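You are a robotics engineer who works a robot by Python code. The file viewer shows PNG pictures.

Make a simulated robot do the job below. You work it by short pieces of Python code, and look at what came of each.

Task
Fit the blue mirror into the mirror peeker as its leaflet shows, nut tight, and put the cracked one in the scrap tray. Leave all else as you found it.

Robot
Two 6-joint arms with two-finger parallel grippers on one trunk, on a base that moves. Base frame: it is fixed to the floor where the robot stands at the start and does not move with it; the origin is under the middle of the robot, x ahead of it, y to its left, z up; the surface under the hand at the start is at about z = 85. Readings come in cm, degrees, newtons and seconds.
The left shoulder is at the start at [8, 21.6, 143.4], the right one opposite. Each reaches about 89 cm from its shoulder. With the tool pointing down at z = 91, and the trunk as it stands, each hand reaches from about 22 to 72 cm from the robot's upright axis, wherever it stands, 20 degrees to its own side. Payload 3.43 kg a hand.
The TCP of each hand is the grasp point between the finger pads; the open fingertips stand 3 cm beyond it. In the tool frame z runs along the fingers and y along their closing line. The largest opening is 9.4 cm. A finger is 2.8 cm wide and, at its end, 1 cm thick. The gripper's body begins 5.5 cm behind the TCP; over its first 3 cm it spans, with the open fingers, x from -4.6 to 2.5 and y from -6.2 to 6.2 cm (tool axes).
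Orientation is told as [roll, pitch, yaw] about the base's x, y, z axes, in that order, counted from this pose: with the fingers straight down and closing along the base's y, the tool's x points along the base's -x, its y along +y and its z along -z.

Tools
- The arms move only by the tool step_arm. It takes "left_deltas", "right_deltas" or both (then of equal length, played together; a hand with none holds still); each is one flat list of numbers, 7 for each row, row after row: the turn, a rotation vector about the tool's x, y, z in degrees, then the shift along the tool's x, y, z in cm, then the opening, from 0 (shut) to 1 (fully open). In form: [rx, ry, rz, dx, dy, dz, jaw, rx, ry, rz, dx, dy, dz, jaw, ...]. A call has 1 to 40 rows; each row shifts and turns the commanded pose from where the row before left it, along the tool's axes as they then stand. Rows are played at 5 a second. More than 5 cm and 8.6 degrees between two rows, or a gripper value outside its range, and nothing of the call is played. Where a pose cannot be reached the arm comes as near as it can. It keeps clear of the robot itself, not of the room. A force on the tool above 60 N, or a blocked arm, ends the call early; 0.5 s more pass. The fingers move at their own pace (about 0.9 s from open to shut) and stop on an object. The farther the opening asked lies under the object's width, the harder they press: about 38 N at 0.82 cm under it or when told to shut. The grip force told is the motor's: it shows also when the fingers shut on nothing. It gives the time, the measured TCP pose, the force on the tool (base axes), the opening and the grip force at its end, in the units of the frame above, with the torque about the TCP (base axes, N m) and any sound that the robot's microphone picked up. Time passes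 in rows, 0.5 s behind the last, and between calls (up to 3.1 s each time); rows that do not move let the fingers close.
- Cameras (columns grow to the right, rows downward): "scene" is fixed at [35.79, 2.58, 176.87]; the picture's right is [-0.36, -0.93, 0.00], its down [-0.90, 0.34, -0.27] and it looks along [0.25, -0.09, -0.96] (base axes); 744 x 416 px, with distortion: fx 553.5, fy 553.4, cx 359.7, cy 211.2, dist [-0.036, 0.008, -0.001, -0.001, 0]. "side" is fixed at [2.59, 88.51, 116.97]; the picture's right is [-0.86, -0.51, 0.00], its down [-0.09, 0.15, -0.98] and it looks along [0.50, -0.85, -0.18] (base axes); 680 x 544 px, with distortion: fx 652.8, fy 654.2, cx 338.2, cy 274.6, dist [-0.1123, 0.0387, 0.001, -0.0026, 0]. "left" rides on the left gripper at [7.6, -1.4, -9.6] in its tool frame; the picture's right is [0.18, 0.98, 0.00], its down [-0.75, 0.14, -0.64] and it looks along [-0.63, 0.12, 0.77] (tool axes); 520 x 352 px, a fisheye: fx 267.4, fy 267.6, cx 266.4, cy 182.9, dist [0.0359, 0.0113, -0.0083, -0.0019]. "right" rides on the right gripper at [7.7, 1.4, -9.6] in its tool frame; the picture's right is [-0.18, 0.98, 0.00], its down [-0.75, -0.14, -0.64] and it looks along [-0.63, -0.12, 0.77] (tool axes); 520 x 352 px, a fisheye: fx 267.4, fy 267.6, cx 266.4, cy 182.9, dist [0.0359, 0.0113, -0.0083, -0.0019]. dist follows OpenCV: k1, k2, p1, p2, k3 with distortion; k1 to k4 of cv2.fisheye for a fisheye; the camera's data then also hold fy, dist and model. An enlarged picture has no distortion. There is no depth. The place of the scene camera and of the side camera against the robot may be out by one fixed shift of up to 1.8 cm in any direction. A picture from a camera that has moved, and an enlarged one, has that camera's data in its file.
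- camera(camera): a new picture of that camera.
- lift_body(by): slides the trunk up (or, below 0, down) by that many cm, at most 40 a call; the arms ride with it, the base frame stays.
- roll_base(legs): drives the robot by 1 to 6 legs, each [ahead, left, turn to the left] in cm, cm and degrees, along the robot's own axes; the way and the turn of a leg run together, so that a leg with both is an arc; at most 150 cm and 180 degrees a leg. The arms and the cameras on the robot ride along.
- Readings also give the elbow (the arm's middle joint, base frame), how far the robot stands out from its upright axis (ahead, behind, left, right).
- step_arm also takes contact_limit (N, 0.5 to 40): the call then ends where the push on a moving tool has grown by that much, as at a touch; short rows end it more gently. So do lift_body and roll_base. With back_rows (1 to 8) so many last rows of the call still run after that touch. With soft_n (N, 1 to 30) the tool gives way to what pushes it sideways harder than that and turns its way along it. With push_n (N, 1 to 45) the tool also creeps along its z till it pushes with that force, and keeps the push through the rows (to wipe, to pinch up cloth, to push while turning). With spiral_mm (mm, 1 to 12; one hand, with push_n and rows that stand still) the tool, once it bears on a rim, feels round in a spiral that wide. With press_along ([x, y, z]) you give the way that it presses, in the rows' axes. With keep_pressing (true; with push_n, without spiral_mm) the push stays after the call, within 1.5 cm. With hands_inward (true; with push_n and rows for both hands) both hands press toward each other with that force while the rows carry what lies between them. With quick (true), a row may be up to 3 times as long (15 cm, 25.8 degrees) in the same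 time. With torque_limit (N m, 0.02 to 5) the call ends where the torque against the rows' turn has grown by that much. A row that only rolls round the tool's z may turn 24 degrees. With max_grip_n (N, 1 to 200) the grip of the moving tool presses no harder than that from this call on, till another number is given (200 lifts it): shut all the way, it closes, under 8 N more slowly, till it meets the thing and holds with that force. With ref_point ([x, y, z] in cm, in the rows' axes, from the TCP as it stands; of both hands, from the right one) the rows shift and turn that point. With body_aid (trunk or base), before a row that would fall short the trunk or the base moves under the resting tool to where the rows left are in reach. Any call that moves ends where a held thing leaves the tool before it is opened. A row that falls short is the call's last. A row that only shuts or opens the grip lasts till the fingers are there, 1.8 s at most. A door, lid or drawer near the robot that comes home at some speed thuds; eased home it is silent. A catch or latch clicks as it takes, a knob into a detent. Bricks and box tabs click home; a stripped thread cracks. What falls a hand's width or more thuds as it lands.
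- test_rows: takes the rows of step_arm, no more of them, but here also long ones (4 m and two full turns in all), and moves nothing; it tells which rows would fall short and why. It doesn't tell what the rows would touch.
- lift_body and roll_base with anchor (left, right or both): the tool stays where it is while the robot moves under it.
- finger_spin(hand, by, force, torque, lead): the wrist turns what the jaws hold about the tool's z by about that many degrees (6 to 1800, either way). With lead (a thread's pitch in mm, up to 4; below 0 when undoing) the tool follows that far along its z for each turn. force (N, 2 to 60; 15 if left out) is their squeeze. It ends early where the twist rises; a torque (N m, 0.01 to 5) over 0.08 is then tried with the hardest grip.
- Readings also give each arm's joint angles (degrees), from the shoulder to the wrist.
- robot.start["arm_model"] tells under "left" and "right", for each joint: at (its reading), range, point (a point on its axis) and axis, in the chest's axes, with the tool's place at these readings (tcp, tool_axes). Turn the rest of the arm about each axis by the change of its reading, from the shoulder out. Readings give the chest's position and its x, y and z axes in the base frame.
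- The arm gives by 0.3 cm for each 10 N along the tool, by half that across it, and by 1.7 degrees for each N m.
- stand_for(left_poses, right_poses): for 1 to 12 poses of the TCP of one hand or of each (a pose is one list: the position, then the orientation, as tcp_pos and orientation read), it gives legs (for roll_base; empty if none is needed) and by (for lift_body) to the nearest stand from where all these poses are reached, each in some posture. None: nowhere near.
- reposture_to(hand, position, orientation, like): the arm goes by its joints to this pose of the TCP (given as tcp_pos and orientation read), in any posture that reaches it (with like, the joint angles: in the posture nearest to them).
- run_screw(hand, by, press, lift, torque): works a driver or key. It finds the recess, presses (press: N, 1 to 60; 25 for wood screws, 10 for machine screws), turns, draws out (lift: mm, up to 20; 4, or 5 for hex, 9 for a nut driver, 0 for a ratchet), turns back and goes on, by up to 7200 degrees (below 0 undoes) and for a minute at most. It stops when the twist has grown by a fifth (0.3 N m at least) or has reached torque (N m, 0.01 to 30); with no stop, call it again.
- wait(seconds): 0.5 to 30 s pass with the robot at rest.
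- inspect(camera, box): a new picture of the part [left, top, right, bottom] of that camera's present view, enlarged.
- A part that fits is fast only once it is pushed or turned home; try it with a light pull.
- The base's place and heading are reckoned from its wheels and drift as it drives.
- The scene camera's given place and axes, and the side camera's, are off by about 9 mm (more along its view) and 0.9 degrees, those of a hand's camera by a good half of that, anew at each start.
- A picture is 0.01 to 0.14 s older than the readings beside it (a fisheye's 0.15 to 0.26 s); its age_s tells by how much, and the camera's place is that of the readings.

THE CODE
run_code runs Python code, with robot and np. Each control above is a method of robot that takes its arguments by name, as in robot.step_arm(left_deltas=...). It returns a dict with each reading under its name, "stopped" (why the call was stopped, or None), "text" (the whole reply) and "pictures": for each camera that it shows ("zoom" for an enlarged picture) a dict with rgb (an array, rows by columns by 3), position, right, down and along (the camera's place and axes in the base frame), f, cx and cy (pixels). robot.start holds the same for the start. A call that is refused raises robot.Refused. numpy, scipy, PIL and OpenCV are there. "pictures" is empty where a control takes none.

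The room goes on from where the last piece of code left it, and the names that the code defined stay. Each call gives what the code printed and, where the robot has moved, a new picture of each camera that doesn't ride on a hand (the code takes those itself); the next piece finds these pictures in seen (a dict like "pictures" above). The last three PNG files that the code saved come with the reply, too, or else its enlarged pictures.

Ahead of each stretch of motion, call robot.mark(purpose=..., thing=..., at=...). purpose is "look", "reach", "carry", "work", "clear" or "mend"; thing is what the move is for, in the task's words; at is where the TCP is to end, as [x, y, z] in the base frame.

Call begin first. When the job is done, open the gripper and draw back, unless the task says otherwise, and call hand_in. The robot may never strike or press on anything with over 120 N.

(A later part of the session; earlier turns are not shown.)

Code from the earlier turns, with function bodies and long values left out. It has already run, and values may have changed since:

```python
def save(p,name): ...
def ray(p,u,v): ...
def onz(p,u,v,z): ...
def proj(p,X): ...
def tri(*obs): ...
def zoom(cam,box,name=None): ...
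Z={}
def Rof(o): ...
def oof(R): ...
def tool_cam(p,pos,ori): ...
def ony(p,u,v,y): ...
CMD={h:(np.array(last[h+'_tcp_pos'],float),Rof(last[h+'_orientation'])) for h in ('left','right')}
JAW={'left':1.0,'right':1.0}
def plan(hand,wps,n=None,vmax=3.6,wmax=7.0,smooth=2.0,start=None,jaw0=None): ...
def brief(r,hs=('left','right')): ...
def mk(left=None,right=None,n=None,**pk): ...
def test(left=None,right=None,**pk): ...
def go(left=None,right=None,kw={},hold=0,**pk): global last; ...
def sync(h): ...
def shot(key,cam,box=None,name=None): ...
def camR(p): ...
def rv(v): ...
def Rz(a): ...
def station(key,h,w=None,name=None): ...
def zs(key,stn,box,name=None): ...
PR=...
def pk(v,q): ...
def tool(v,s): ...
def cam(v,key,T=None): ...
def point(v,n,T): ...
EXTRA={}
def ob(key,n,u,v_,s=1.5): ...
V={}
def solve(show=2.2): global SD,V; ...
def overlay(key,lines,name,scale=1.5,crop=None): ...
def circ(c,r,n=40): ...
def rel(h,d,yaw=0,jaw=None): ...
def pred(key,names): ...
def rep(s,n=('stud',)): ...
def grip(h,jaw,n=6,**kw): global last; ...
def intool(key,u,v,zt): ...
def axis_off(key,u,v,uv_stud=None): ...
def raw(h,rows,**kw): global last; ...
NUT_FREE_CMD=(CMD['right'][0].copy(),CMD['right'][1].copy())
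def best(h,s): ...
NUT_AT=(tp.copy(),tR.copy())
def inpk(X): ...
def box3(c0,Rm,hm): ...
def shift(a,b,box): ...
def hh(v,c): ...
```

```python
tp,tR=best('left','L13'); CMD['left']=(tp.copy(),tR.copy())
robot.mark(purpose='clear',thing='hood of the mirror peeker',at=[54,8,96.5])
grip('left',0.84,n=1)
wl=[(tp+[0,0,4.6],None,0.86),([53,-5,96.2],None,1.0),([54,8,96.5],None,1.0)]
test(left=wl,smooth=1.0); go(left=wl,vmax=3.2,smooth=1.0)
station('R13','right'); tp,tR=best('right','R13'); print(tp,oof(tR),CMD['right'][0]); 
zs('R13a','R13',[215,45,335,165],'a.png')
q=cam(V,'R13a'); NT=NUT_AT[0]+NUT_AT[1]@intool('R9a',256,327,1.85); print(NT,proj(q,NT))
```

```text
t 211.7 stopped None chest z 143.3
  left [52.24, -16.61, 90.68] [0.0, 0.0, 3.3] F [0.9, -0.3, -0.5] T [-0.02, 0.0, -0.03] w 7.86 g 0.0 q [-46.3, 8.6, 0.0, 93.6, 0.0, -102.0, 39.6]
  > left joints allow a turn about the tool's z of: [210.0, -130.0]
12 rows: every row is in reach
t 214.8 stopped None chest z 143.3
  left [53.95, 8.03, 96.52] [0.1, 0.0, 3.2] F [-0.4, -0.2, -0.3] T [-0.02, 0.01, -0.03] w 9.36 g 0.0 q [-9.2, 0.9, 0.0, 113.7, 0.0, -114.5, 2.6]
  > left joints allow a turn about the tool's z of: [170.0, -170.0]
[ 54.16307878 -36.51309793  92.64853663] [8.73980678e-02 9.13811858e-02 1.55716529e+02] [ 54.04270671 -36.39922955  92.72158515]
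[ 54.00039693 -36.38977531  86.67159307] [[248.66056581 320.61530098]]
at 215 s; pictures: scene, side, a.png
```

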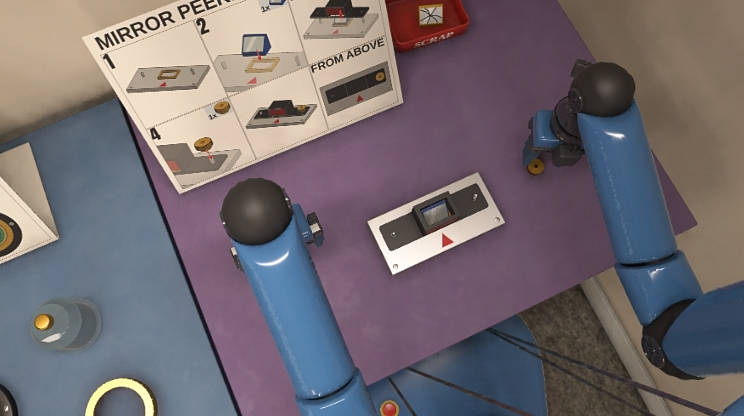

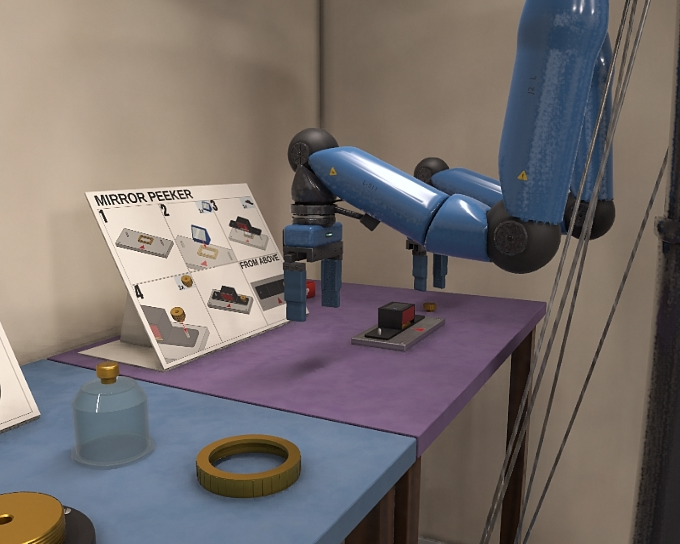

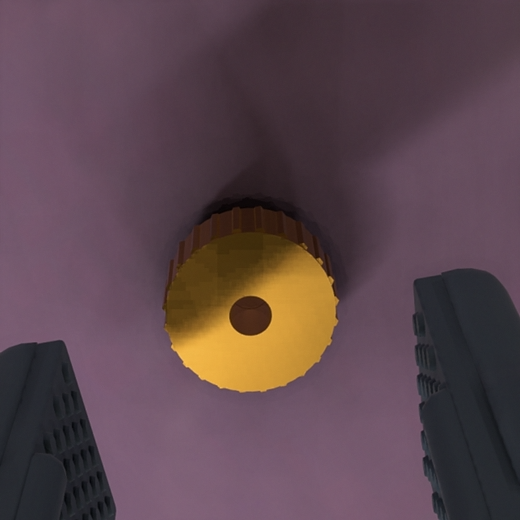

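```python
N=onz(q,250,316,86.67); print(N,tR.T@(N-tp))
d=np.array([N[0],N[1],88.52])-tp
robot.mark(purpose='reach',thing='nut',at=[N[0],N[1],88.52])
go(right=[rel('right',d,jaw=0.4)],vmax=1.5,hold=3)
station('R14','right'); zs('R14a','R14',[215,75,335,195],'a.png'); zs('D23','side',[400,280,460,328],'b.png')
print(shift('R9a','R14a',(215,290,300,365)))
```

```text
[ 54.05278005 -36.45038683  86.67      ] [-0.13586476 -0.02092127  5.97830259]
t 216.5 stopped None chest z 143.3
  right [54.12, -36.45, 88.67] [0.1, -0.1, 155.7] F [-0.8, -0.2, 0.0] T [0.01, -0.01, -0.01] w 3.8 g 0.0 q [13.1, -12.9, 0.0, 113.1, -0.1, -100.3, -159.0]
  > right joints allow a turn about the tool's z of: [330.0, -10.0]
(array([ 1.2, -6. ], dtype=float32), 0.88)
at 217 s; pictures: scene, side, a.png, b.png
```

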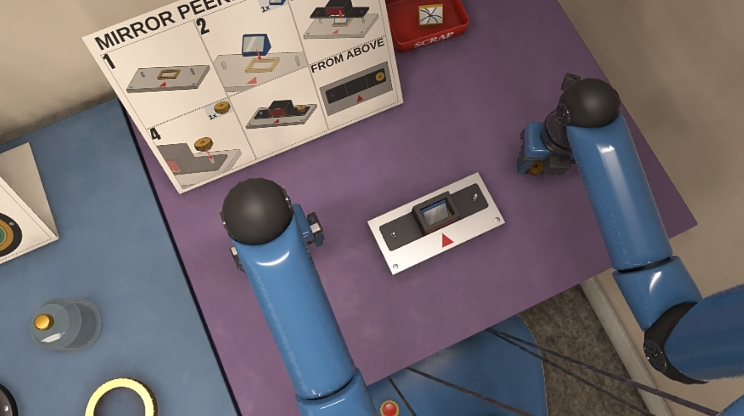

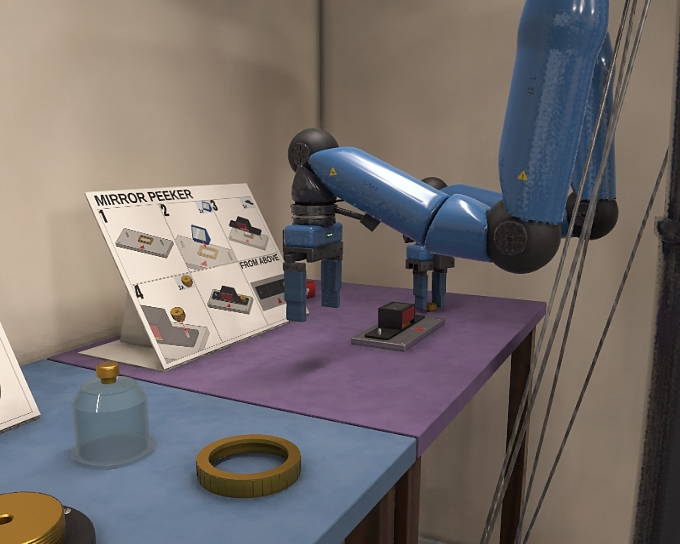

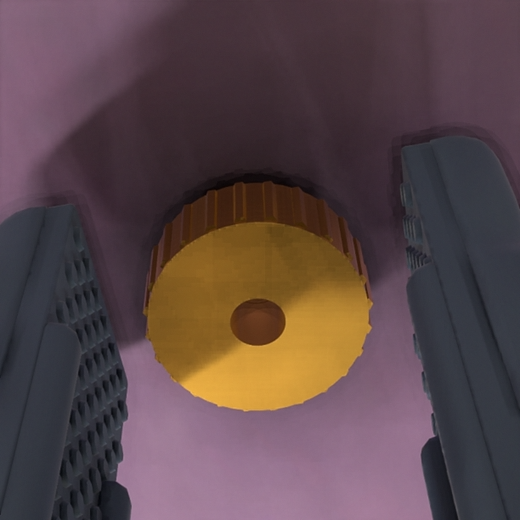

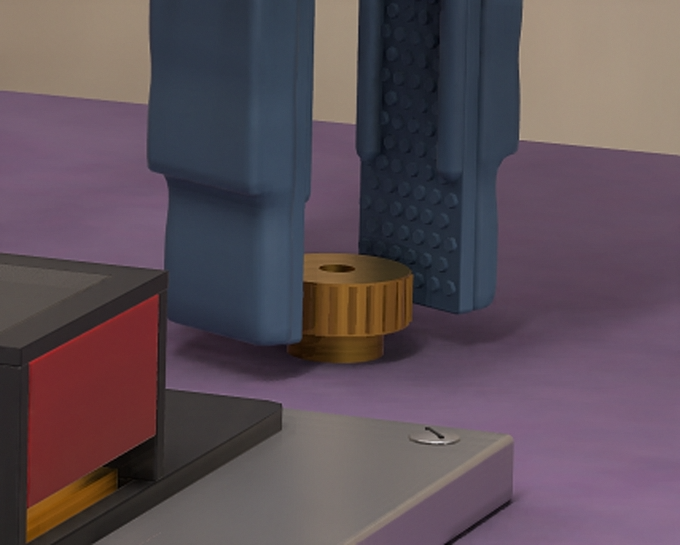

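```python
robot.mark(purpose='work',thing='nut',at=[N[0],N[1],88.52])
grip('right',0.0,n=5,max_grip_n=25)
X=pk(V,[V['stud'][0],-V['stud'][1],V['stud'][2]]); print(X,NUT_FREE_CMD[0])
p=CMD['right'][0]
robot.mark(purpose='carry',thing='nut',at=[X[0],X[1],90.5])
wr=[(p+[0,0.3,3.2],[0,0,158],0),([X[0]+0.1,X[1]-1.5,93.3],[0,0,180],0),([X[0],X[1],93.0],[0,0,182],0),([X[0],X[1],92.15],[0,0,182],0)]
test(right=wr,smooth=0.8); go(right=wr,vmax=2.2,smooth=0.8,hold=3)
station('R15','right',name='a.png'); zs('R15a','R15',[215,75,335,195],'b.png'); zs('D24','side',[385,280,445,328],'c.png')
```

```text
t 218.3 stopped None chest z 143.3
  right [54.11, -36.37, 88.61] [0.2, -0.1, 155.7] F [0.8, -0.7, -0.5] T [0.0, -0.03, 0.01] w 2.59 g 22.2 q [13.1, -12.9, 0.0, 113.0, -0.1, -100.2, -158.9]
  > right joints allow a turn about the tool's z of: [330.0, -10.0]
[ 52.7065754  -24.18507826  88.21237464] [ 52.73216151 -24.19152802  92.53999982]
7 rows: every row is in reach
t 221.2 stopped None chest z 143.3
  right [52.77, -24.24, 92.09] [0.2, 0.1, -177.9] F [-0.6, -0.1, 0.0] T [0.0, 0.0, 0.0] w 2.59 g 22.0 q [-12.4, -11.3, 0.0, 117.9, -0.1, -106.5, -159.8]
  > right joints allow a turn about the tool's z of: [330.0, -10.0]
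at 221 s; pictures: scene, side, a.png, b.png, c.png
```

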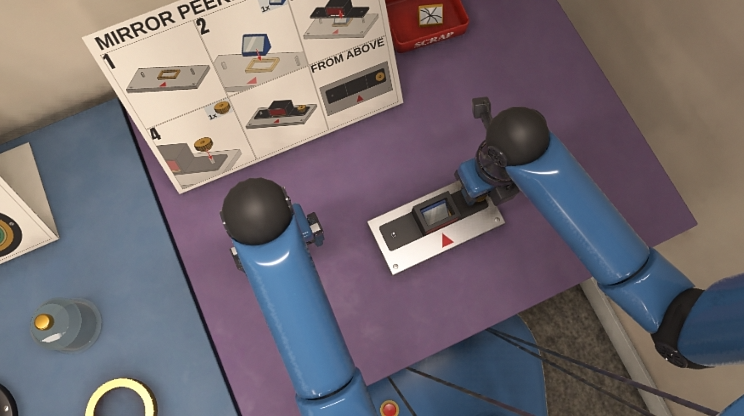

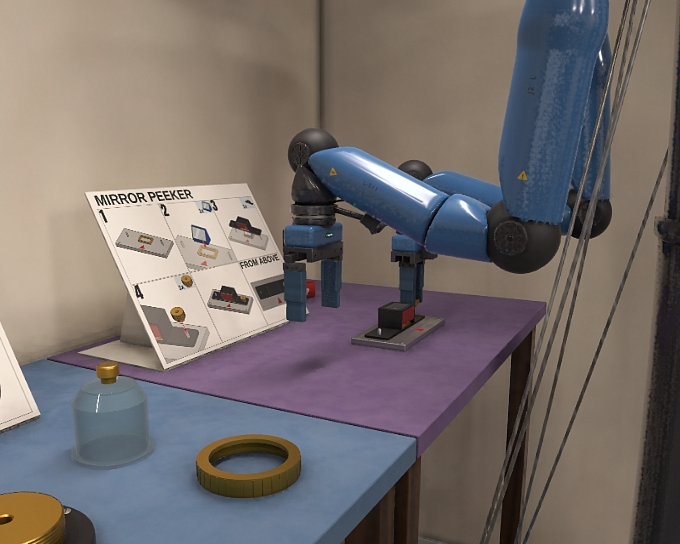

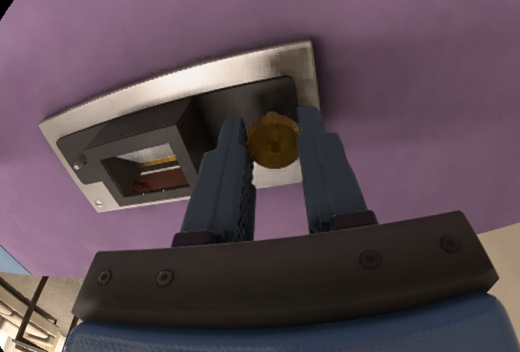

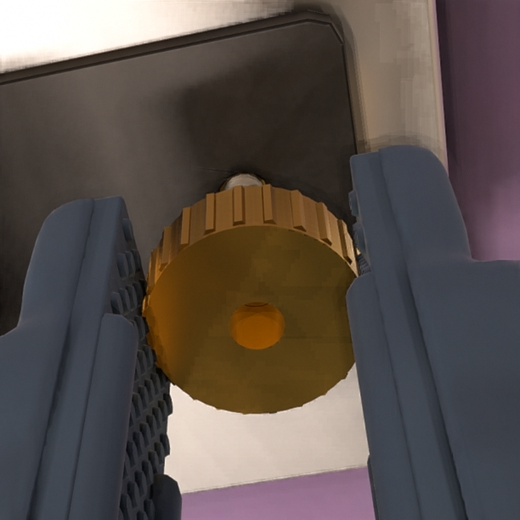

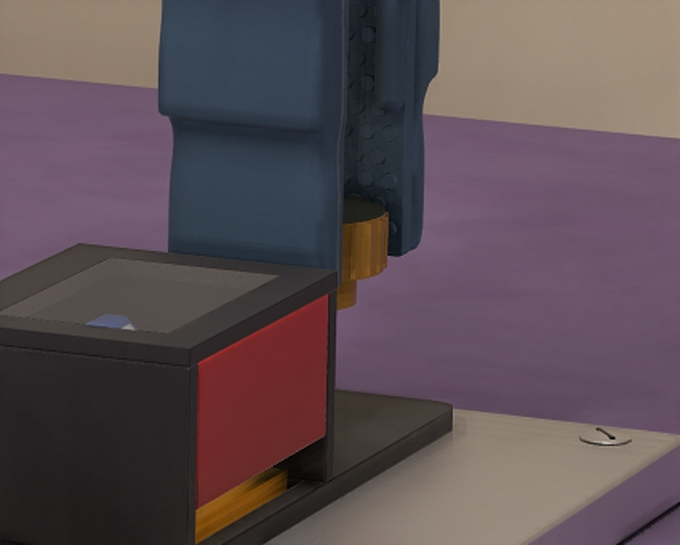

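```python
zs('R15b','R15',[25,85,185,235],'a.png'); zs('R15c','R15',[230,25,340,135],'b.png'); zs('D25','side',[340,260,453,360],'c.png')
pred('R15b',[('scr',1),('pin',),('pl',1,1),('pl',-1,1),('hood',1,1),('hood',1,-1),('hood',-1,1)]); pred('R15c',[('pl',1,-1)])
EXTRA['sb']=lambda v,n,T: pk(v,[v['stud'][0],-v['stud'][1],0.4]); pred('R15c',[('sb',)]); pred('R15a',[('sb',)])
for k in ('D1','D3','D4','D5b','D8','D25'):
    im=Z[k]['rgb'][170:310,437:475].astype(float)
    m=((im[...,0]-im[...,2])>25)&(im[...,1]>im[...,2]+10); cols=np.where(m.sum(0)>=12)[0]; print(k,cols[[0,-1]],np.where(m[:,15:19].sum(1)>=3)[0][[0,-1]])
```

```text
R15b ('scr', 1) [307.4 377.8]
R15b ('pin',) [237.2 292.1]
R15b ('pl', 1, 1) [ 87.3 176.7]
R15b ('pl', -1, 1) [302.3 397.6]
R15b ('hood', 1, 1) [255.9 250.8]
R15b ('hood', 1, -1) [501.2 203.7]
R15b ('hood', -1, 1) [364.7 380.7]
R15c ('pl', 1, -1) [368.9 107.1]
R15c ('sb',) [202.1 443.3]
R15a ('sb',) [250.  194.1]
D1 [ 0 21] [ 89 122]
D3 [ 0 21] [ 90 116]
D4 [ 0 20] [71 97]
D5b [ 0 21] [ 78 111]
D8 [ 6 25] [27 54]
D25 [ 3 25] [44 71]
at 221 s; pictures: a.png, b.png, c.png
```

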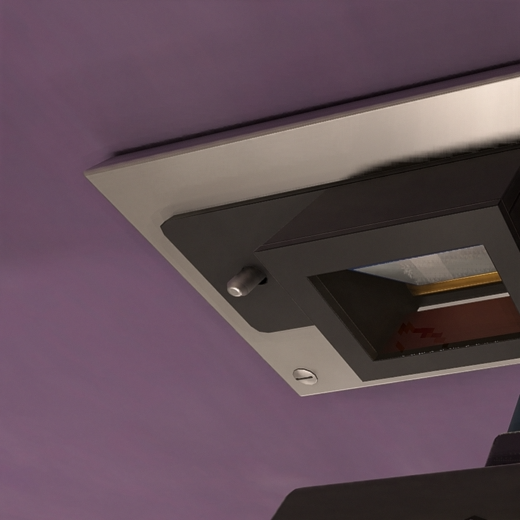

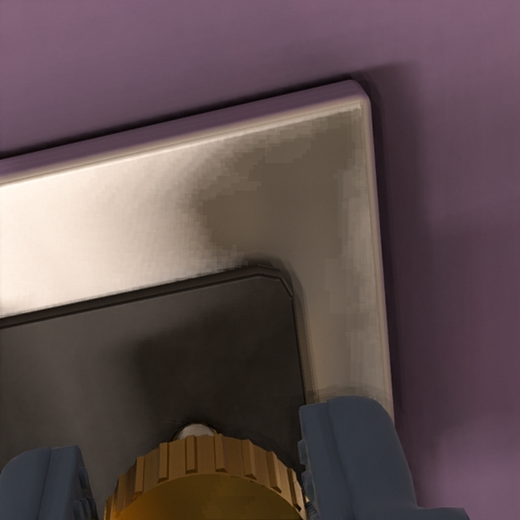

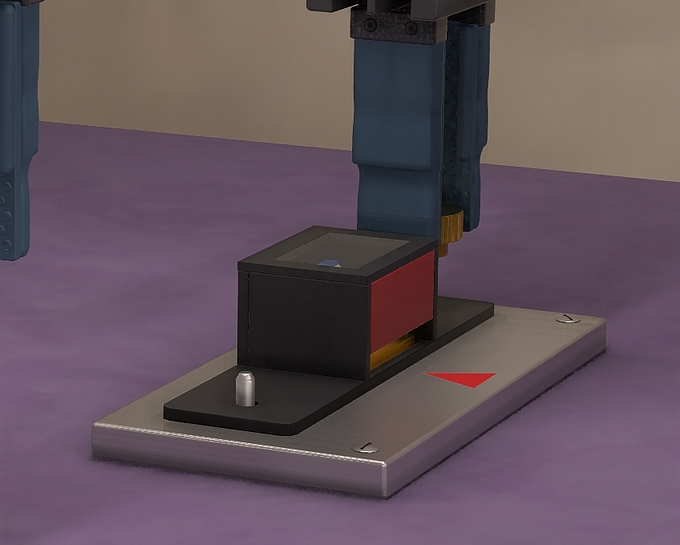

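```python
for key,lst in {'R15b':[(('scr',1),305,376),(('pin',),233,291),(('pl',1,1),84,174,2.5),(('pl',-1,1),301,396,2.5)],'R15c':[(('pl',1,-1),367,100,4)],'R15a':[(('sb',),243,193,2)]}.items():
    for e in lst: ob(key,*e)
solve(); X,(tp,tR)=rep('R15')
# nut: top centre seen at (258,326), height from the side view
zt=88.21+(122-71)/27.75; q=cam(V,'R15a'); NT=onz(q,258,326,zt); print(zt,NT,'offset',NT-X, 'in tool',tR.T@(NT-tp))
qd=cam(V,'D25')
for c in ([X[0],X[1],88.21-0.5],[X[0],X[1],zt-0.5],[NT[0],NT[1],zt-0.5]): print(proj(qd,circ(c,1.38))[:,0].max())
```

```text
rms 0.46
('stud',) [ 52.71 -24.17  88.21] in tool [-0.02 -0.1   3.9 ] tool [ 52.73 -24.25  92.11] [ 1.4000e-01  1.4000e-01 -1.7784e+02]
90.04783783783783 [ 52.56915079 -24.27686118  90.04783784] offset [-0.14578464 -0.11008078  1.83745907] in tool [-0.16798436  0.01220021  2.06081324]
458.0579443086136
459.11048180072646
464.1901573190611
at 221 s; pictures: none, as the robot has not moved
```

```python
robot.mark(purpose='carry',thing='nut',at=[52.82,-24.15,90.6])
go(right=[rel('right',[0.10,0.11,-0.12]),rel('right',[0.10,0.11,-1.9])],vmax=0.2,smooth=0.03,kw=dict(contact_limit=4))
station('R16','right'); zs('R16a','R16',[215,75,335,195],'b.png'); zs('D26','side',[340,260,453,360],'c.png')
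def nuth(k):
    im=Z[k]['rgb'][170:310,437:475].astype(float)
    m=((im[...,0]-im[...,2])>25)&(im[...,1]>im[...,2]+10); cols=np.where(m.sum(0)>=12)[0]; b=np.where(m[:,15:19].sum(1)>=3)[0][-1]
    print(k,'right edge',cols[-1],'(21 on stud)  height above tight %.2f'%((122-b)/27.75))
nuth('D26')
```

```text
t 223.0 stopped stopped in row 6 (right hand): the force on the tool changed by as much as was asked; the commanded pose now lies on the row's line, as far along as the tool got chest z 143.3
  right [52.99, -24.2, 91.77] [0.2, 0.1, -177.9] F [0.6, 0.6, -0.5] T [-0.01, -0.04, 0.02] w 2.59 g 22.6 q [-12.3, -11.1, 0.0, 117.1, -0.1, -105.8, -159.9]
  > right joints allow a turn about the tool's z of: [330.0, -10.0]
  > stopped in row 6 (right hand): the force on the tool changed by as much as was asked; the commanded pose now lies on the row's line, as far along as the tool got
D26 right edge 20 (21 on stud)  height above tight 1.59
at 223 s; pictures: scene, side, b.png, c.png
```

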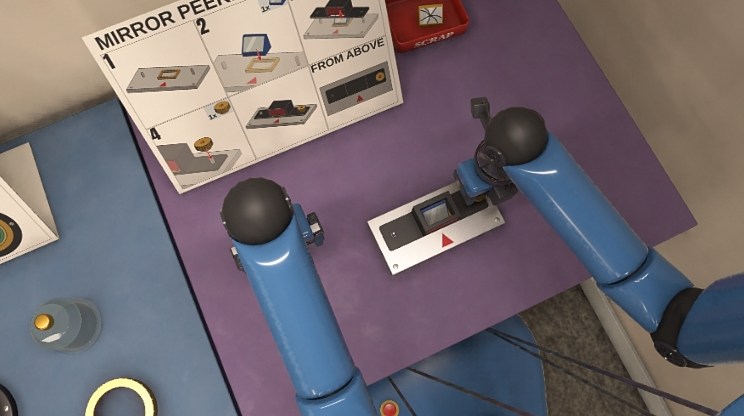

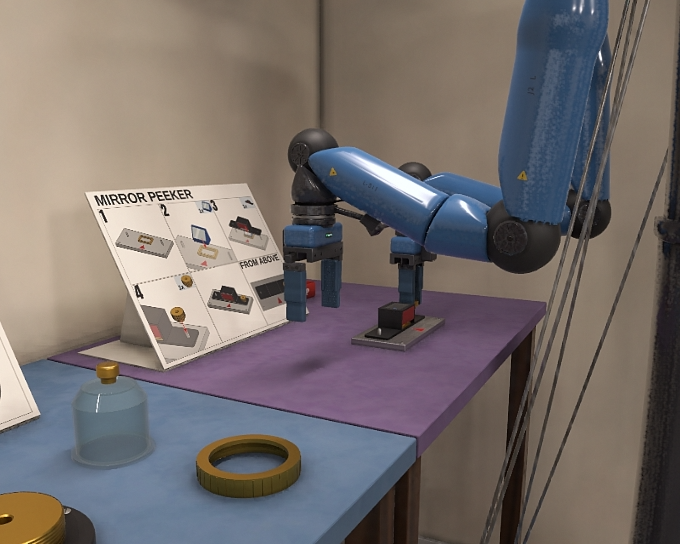

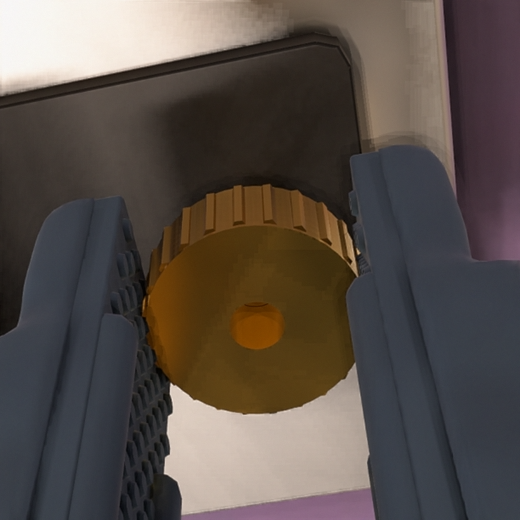

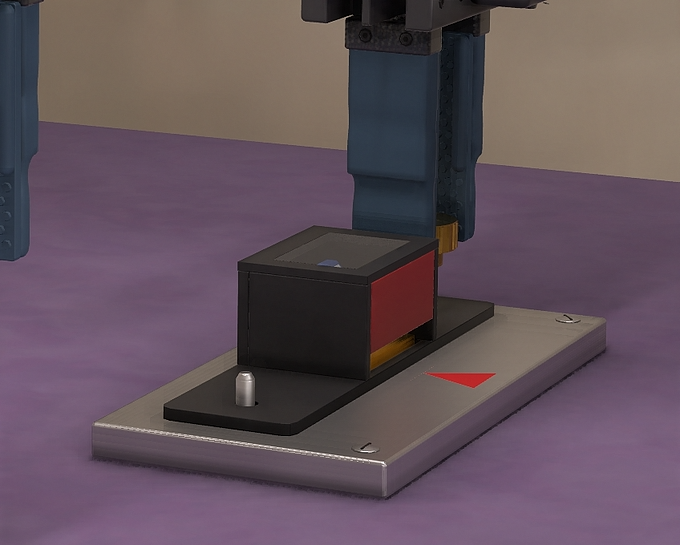

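```python
zs('R16b','R16',[25,85,185,235],'a.png'); zs('R16c','R16',[230,25,340,135],'b.png'); zs('D27','side',[400,290,435,318],'c.png')
print('screw',shift('R15b','R16b',(285,360,325,392)),'pin',shift('R15b','R16b',(220,265,265,302)),'cornerBL',shift('R15b','R16b',(70,150,120,200)),'cornerFL',shift('R15b','R16b',(285,385,330,410)),'cornerBR',shift('R15c','R16c',(330,70,390,135)))
print(shift('D25','D26',(440,205,468,260)))
def edge(k,rows,c0=450,c1=472):
    im=Z[k]['rgb'][rows[0]:rows[1],c0:c1].astype(float); s=(im[...,0]-im[...,2]).mean(0); hi=s[:4].mean(); lo=s[-4:].mean()
    return c0+((s-lo)/(hi-lo)).clip(0,1).sum()-0.5, s.round(0)
for k,r in (('D1',(266,286)),('D5b',(255,275)),('D25',(217,235)),('D26',(226,244))): print(k,edge(k,r))
```

```text
screw (array([-1.8, 10.1], dtype=float32), 0.97) pin (array([-2.7, 11.7], dtype=float32), 0.97) cornerBL (array([-5., 11.], dtype=float32), 0.99) cornerFL (array([-1.7,  9.9], dtype=float32), 1.0) cornerBR (array([ 9., 20.], dtype=float32), 0.99)
(array([-5.1, 10. ], dtype=float32), 0.9)
D1 (np.float64(457.9738246766578), array([61., 63., 61., 58., 57., 58., 56., 50., 34., 13.,  2.,  0.,  0.,
        0.,  0.,  0.,  0.,  0.,  0., -0., -0., -1.]))
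D5b (np.float64(458.39478061967145), array([60., 60., 61., 61., 58., 57., 60., 57., 41., 19.,  5.,  1.,  0.,
       -0.,  0.,  0.,  0.,  0.,  1.,  0.,  0., -0.]))
D25 (np.float64(462.2553096555417), array([ 65.,  67.,  67.,  65.,  62.,  61.,  62.,  67.,  71.,  67.,  59.,
        53.,  38.,  14.,  -3.,  -9.,  -9., -10., -10., -11., -12., -13.]))
D26 (np.float64(457.362582781457), array([ 55.,  58.,  67.,  72.,  68.,  62.,  56.,  37.,  10.,  -6., -10.,
       -10., -11., -12., -13., -14., -14., -14., -13., -12., -12., -12.]))
at 223 s; pictures: a.png, b.png, c.png
```

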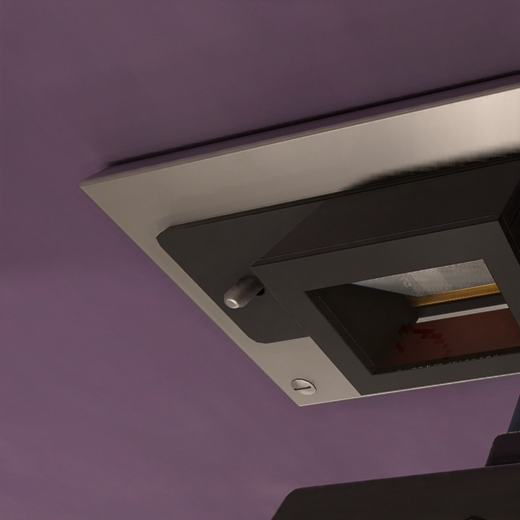

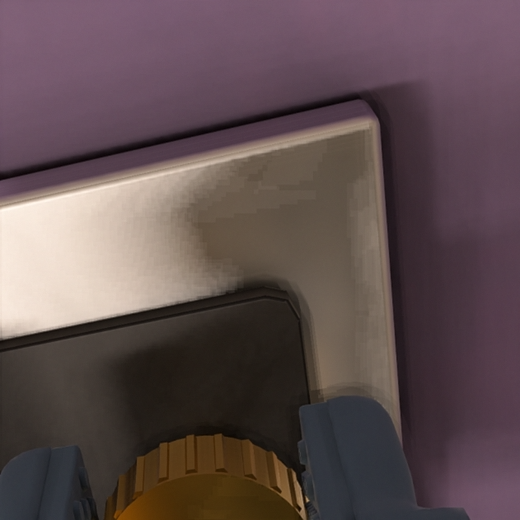

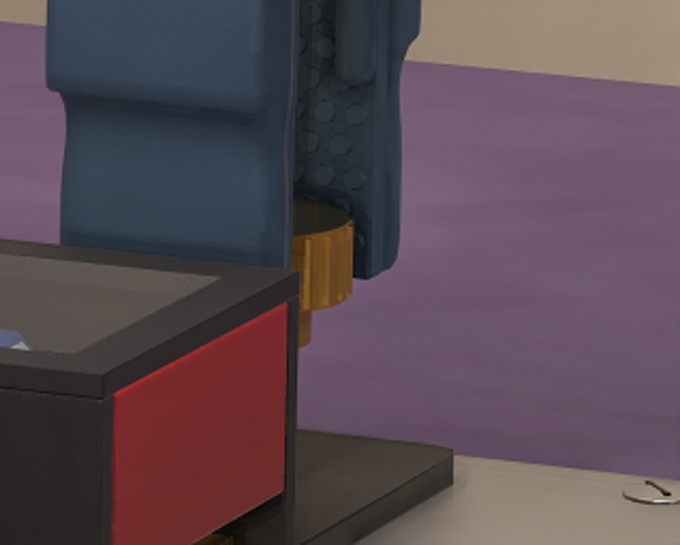

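```python
for key,lst in {'R16b':[(('scr',1),303.2,386.1),(('pin',),230.3,302.7),(('pl',1,1),79,185,2.5),(('pl',-1,1),299.3,405.9,2.5)],'R16c':[(('pl',1,-1),376,120,4)]}.items():
    for e in lst: ob(key,*e)
solve(); X,(tp15,_)=rep('R15'); X,(tp,tR)=rep('R16'); print(tp-tp15)
for k,z in (('R15a',88.21+1.92),('R16a',88.21+1.56)):
    NT=onz(cam(V,k),258,326,z); print(k,(NT-X).round(3),(tR.T@(NT-(tp if k=='R16a' else tp15))).round(2))
```

```text
rms 0.46
('stud',) [ 52.73 -24.17  88.21] in tool [-0.03 -0.1   3.91] tool [ 52.75 -24.25  92.12] [ 1.4000e-01  1.4000e-01 -1.7784e+02]
('stud',) [ 52.73 -24.17  88.21] in tool [-0.2  -0.04  3.54] tool [ 52.92 -24.19  91.75] [ 1.3000e-01  1.1000e-01 -1.7784e+02]
[ 0.16682764  0.06263001 -0.3751171 ]
R15a [-0.094 -0.112  1.919] [-0.12  0.02  1.99]
R16a [ 0.081 -0.05   1.559] [-0.11  0.02  1.98]
at 223 s; pictures: none, as the robot has not moved
```

```python
dl=tR.T@np.array([-0.075,0.05,0]); print(dl)
robot.mark(purpose='work',thing='nut',at=[52.84,-24.15,90.6])
raw('right',[[0,0,0,dl[0]/2,dl[1]/2,0,0]]*2+[[0,0,0,0,0,0,0]]*8,push_n=3); sync('right')
station('R17','right'); zs('R17a','R17',[215,75,335,195],'b.png'); zs('D28','side',[340,260,453,360],'c.png'); nuth('D28')
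```

```text
[-0.07305972 -0.052794   -0.00026413]
t 225.4 stopped None chest z 143.3
  right [52.82, -24.1, 90.85] [0.2, 0.1, -177.9] F [-0.2, -1.1, -0.3] T [0.0, 0.01, -0.04] w 2.59 g 21.9 q [-12.6, -11.4, 0.0, 115.6, -0.1, -104.0, -159.7]
  > right joints allow a turn about the tool's z of: [330.0, -10.0]
D28 right edge 21 (21 on stud)  height above tight 0.58
at 225 s; pictures: scene, side, b.png, c.png
```

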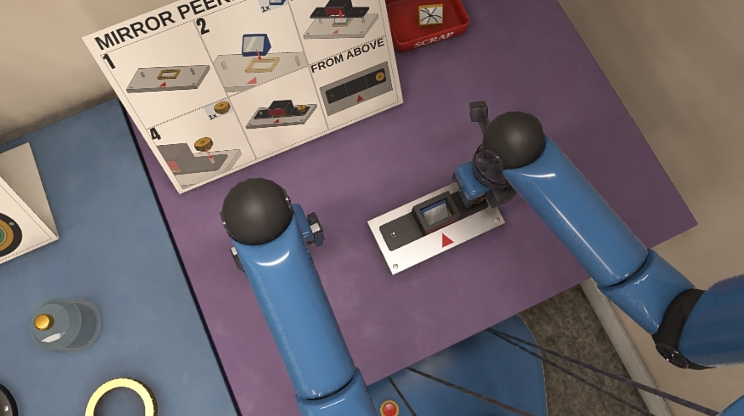

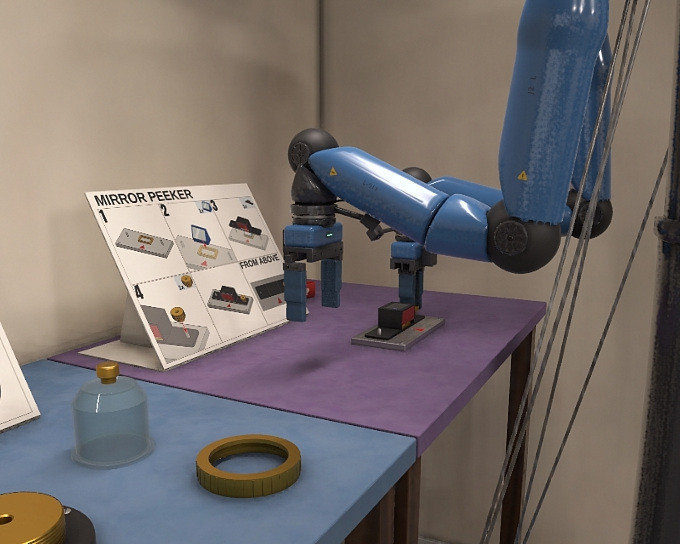

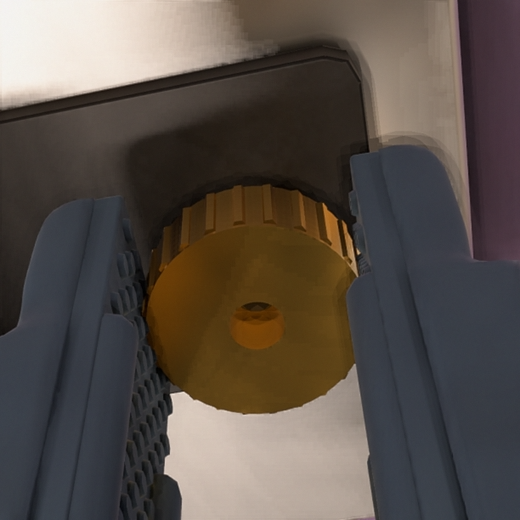

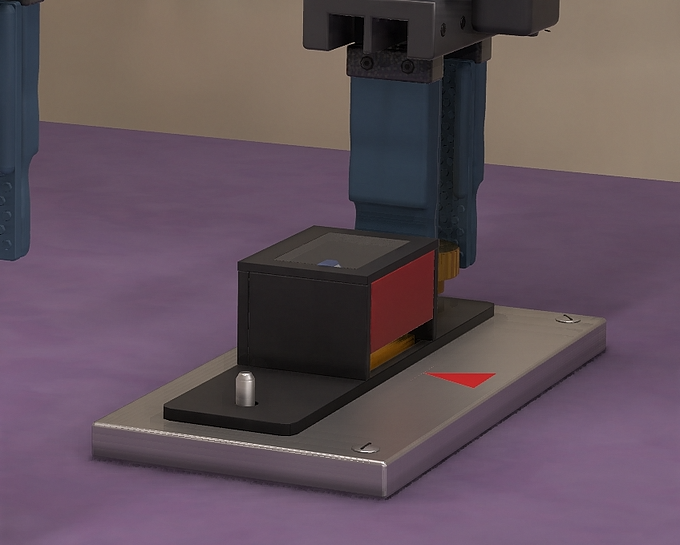

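```python
robot.mark(purpose='work',thing='nut',at=[52.62,-24.17,90.55])
rows=[[0,0,0,0,0,0,0]]*3+[[0,0,a,0,0,0,0] for a in [5,10,15,20,20,20,20,20,20,15,10,5]]+[[0,0,0,0,0,0,0]]
try: raw('right',rows,push_n=3,ref_point=[-0.11,0.01,0],torque_limit=0.15)
except robot.Refused as e: print('refused',e)
sync('right')
station('R18','right',name='a.png'); zs('R18a','R18',[215,75,335,195],'b.png'); zs('D29','side',[340,260,453,360],'c.png'); nuth('D29')
```

```text
t 229.0 stopped None chest z 143.33
  right [52.56, -24.11, 90.45] [0.0, -0.1, 1.8] F [-2.8, 2.0, 3.6] T [-0.01, 0.04, 0.02] w 2.59 g 21.8 q [-12.6, -11.9, 0.0, 115.6, 0.0, -103.6, 20.7]
  > right joints allow a turn about the tool's z of: [150.0, -190.0]
D29 right edge 21 (21 on stud)  height above tight 0.36
at 229 s; pictures: scene, side, a.png, b.png, c.png
```

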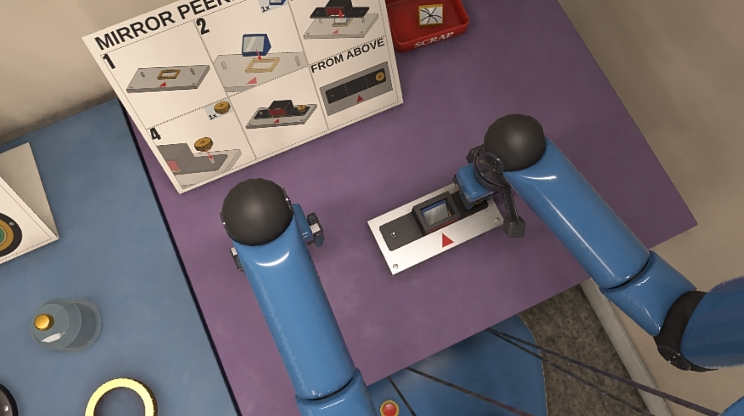

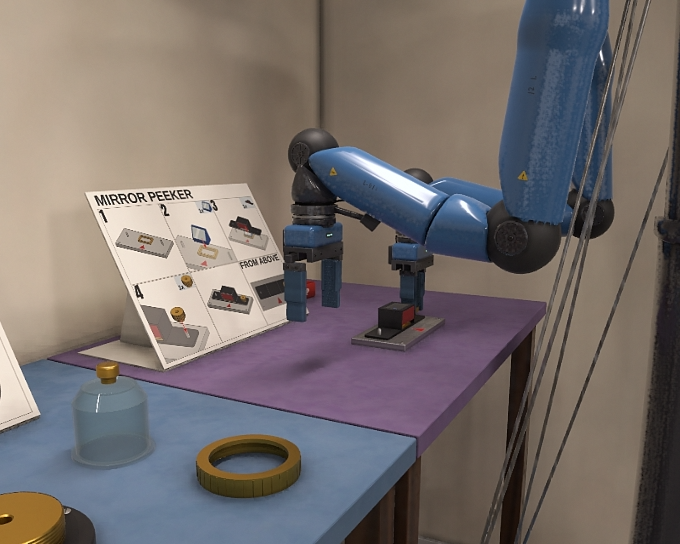

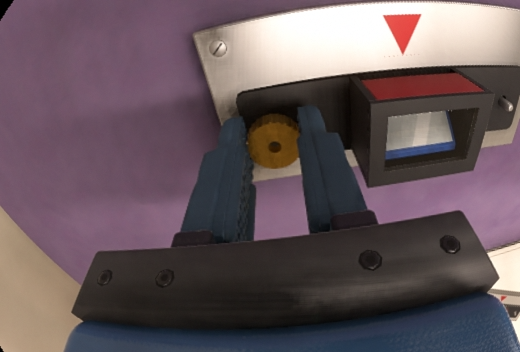

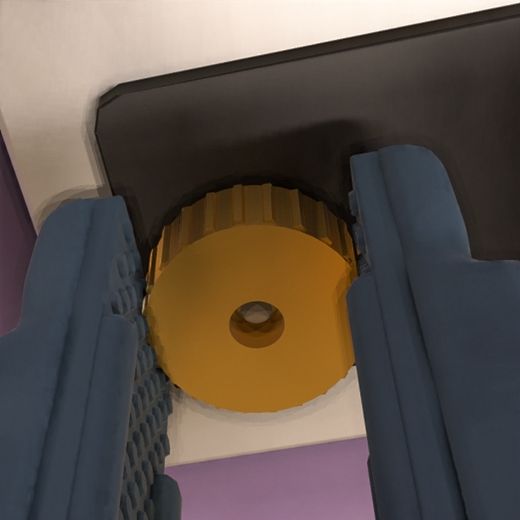

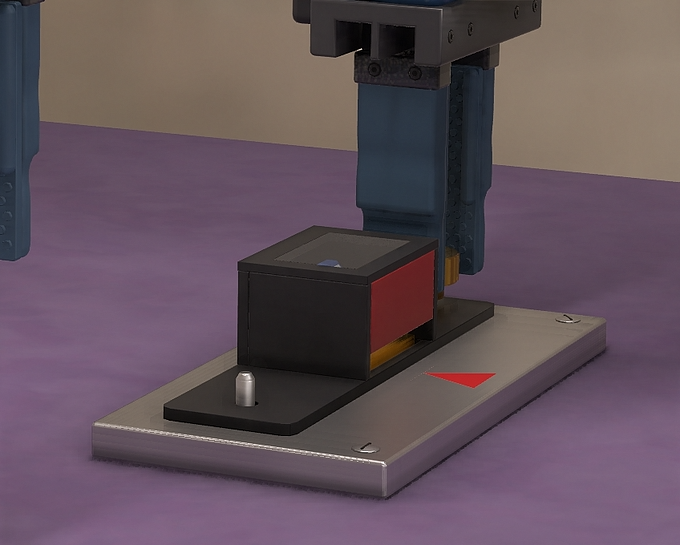

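```python
robot.mark(purpose='work',thing='nut',at=[52.7,-24.15,90.15])
raw('right',[[0,0,0,0,0,0,0.38],[0,0,0,-0.05,0.03,0,0.38]])
last=robot.finger_spin(hand='right',by=1800,force=15,torque=0.5,lead=1.0)
brief(last,['right']); sync('right')
station('R19','right',name='a.png'); zs('R19a','R19',[215,75,335,195],'b.png'); zs('D30','side',[340,260,453,360],'c.png'); nuth('D30')
```

```text
t 230.8 stopped None chest z 143.33
  right [52.45, -24.18, 90.59] [0.0, -0.2, 1.7] F [0.6, 0.4, 0.8] T [-0.03, 0.01, 0.02] w 3.6 g 0.0 q [-12.7, -11.9, 0.0, 115.5, -0.1, -103.5, 20.8]
  > right joints allow a turn about the tool's z of: [150.0, -190.0]
t 291.4 stopped None chest z 143.28
  right [52.64, -24.15, 90.26] [0.4, -0.7, -128.4] F [0.0, -0.1, -0.8] T [0.03, 0.0, 0.04] w 4.11 g 0.1 q [-13.1, -11.4, 0.0, 114.6, -0.7, -103.7, 151.1]
  > fingers rolled: 1030.0
  > strokes: 7
Traceback (most recent call last):
  File "code68", line 6, in <module>
    station('R19','right',name='a.png'); zs('R19a','R19',[215,75,335,195],'b.png'); zs('D30','side',[340,260,453,360],'c.png'); nuth('D30')
                                                                                                                                ~~~~^^^^^^^
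  File "code63", line 7, in nuth
    m=((im[...,0]-im[...,2])>25)&(im[...,1]>im[...,2]+10); cols=np.where(m.sum(0)>=12)[0]; b=np.where(m[:,15:19].sum(1)>=3)[0][-1]
                                                                                             ~~~~~~~~~~~~~~~~~~~~~~~~~~~~~~~~~^^^^
IndexError: index -1 is out of bounds for axis 0 with size 0
at 291 s; pictures: scene, side, a.png, b.png, c.png
```

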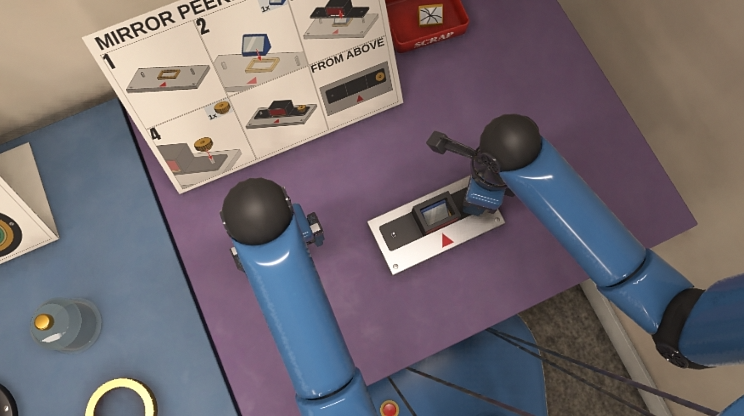

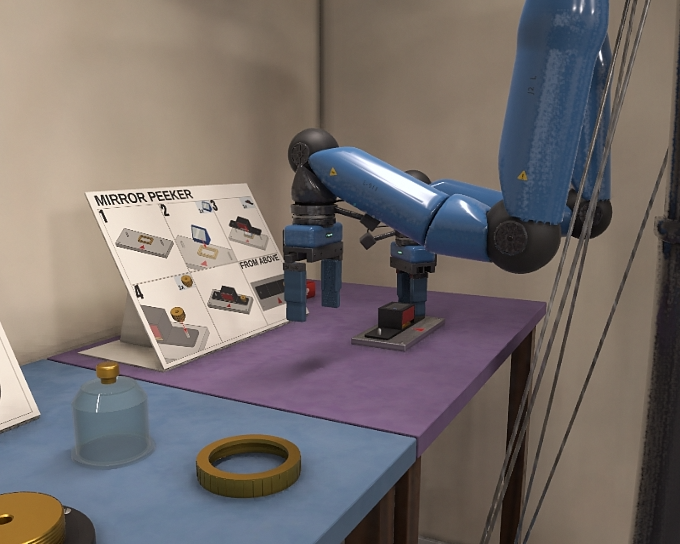

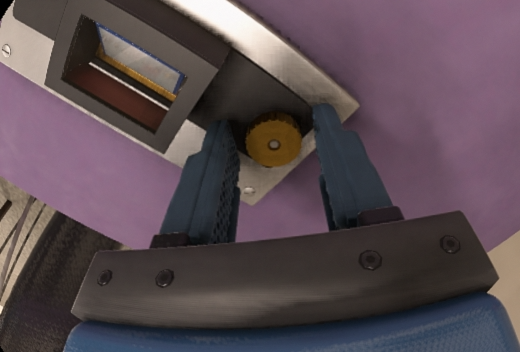

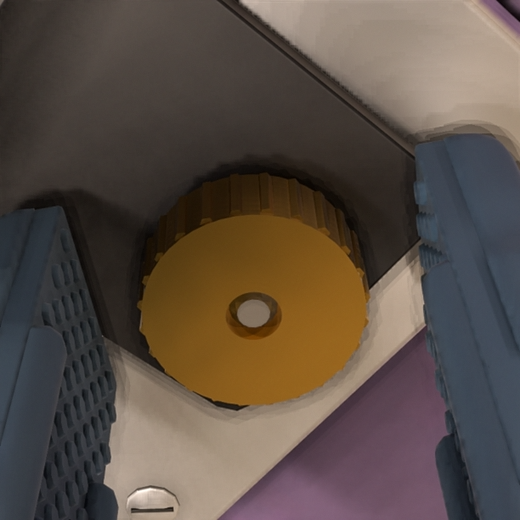

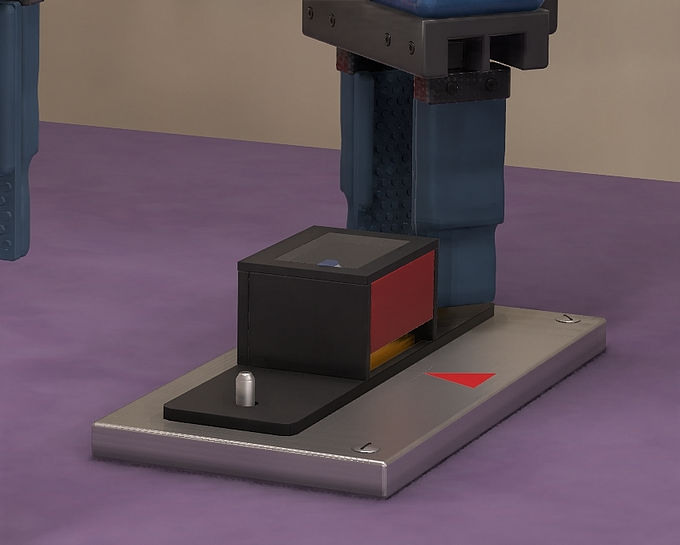

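```python
robot.mark(purpose='work',thing='nut',at=[52.7,-24.15,90.15])
last=robot.finger_spin(hand='right',by=720,force=15,torque=0.5,lead=1.0)
brief(last,['right']); sync('right')
station('R20','right',name='a.png'); zs('R20a','R20',[215,75,335,195],'b.png'); zs('D31','side',[340,260,453,360],'c.png')
```

```text
t 333.4 stopped it turns too hard, or the strokes slip, at about 0.46 N m chest z 143.28
  right [52.62, -24.11, 90.07] [-0.1, -0.8, -51.0] F [0.9, -1.0, 0.1] T [-0.01, -0.02, 0.0] w 4.05 g 0.0 q [-13.3, -11.8, 0.0, 114.5, -0.8, -102.6, 74.1]
  > fingers rolled: 271.0
  > strokes: 5
  > stopped: it turns too hard, or the strokes slip, at about 0.46 N m
at 333 s; pictures: scene, side, a.png, b.png, c.png
```

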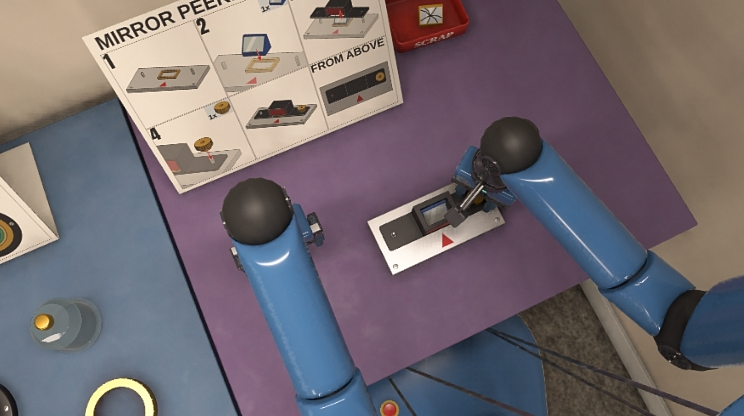

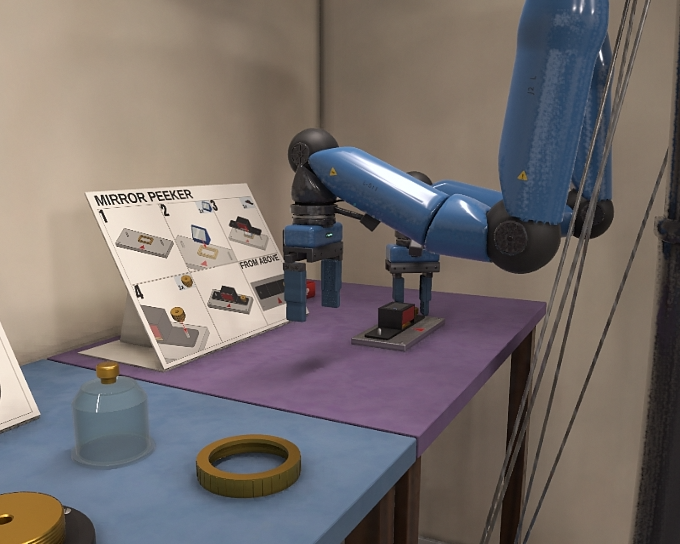

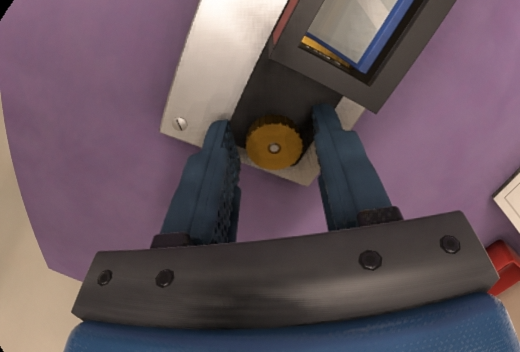

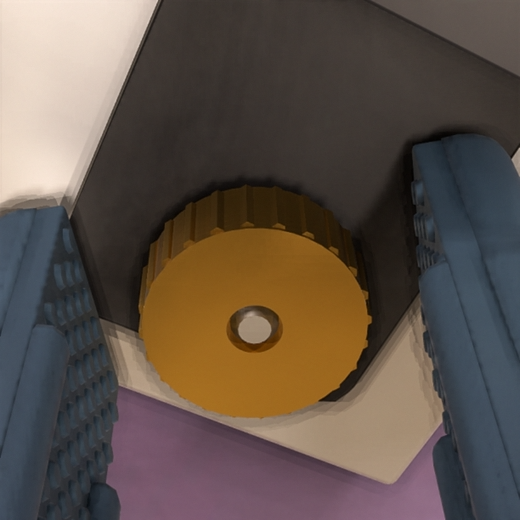

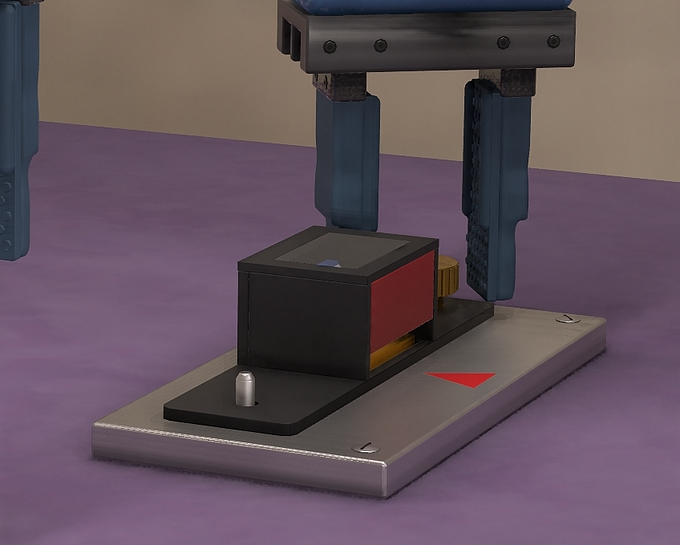

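```python
nuth('D31'); print(shift('D1','D31',(439,250,464,300)))
tp,tR=best('right','R20'); CMD['right']=(tp.copy(),tR.copy()); JAW['right']=0.43
robot.mark(purpose='clear',thing='nut',at=[52,-40,96])
wr=[(tp+[0,0,4.6],None,0.43),([52.3,-31,95.6],[0,0,-38],0.9),([52,-40,96],[0,0,-25],1.0)]
test(right=wr,smooth=1.0); go(right=wr,vmax=2.8,smooth=1.0,hold=2)
zs('Sf','scene',[360,160,520,280],'a.png'); zs('Dfin','side',[340,280,453,370],'b.png'); zs('Tf','scene',[360,0,500,70],'c.png')
print(shift('D0','Dfin',(449,158,478,228)),shift('S0','Sf',(460,90,530,160)),shift('S0','Sf',(100,190,240,400)))
```

```text
D31 right edge 20 (21 on stud)  height above tight 0.00
(array([-0.1,  0.1], dtype=float32), 0.94)
9 rows: every row is in reach
t 336.0 stopped None chest z 143.28
  right [51.84, -40.04, 95.97] [0.3, 0.2, -25.2] F [0.0, 0.4, 0.0] T [0.0, 0.0, 0.04] w 9.37 g 0.1 q [21.8, -13.4, 0.0, 126.9, 0.4, -113.6, 13.4]
  > right joints allow a turn about the tool's z of: [150.0, -180.0]
(array([-0. ,  0.1], dtype=float32), 0.97) (array([-0. ,  0.1], dtype=float32), 0.99) (array([0.3, 0.6], dtype=float32), 0.98)
at 336 s; pictures: scene, side, a.png, b.png, c.png
```

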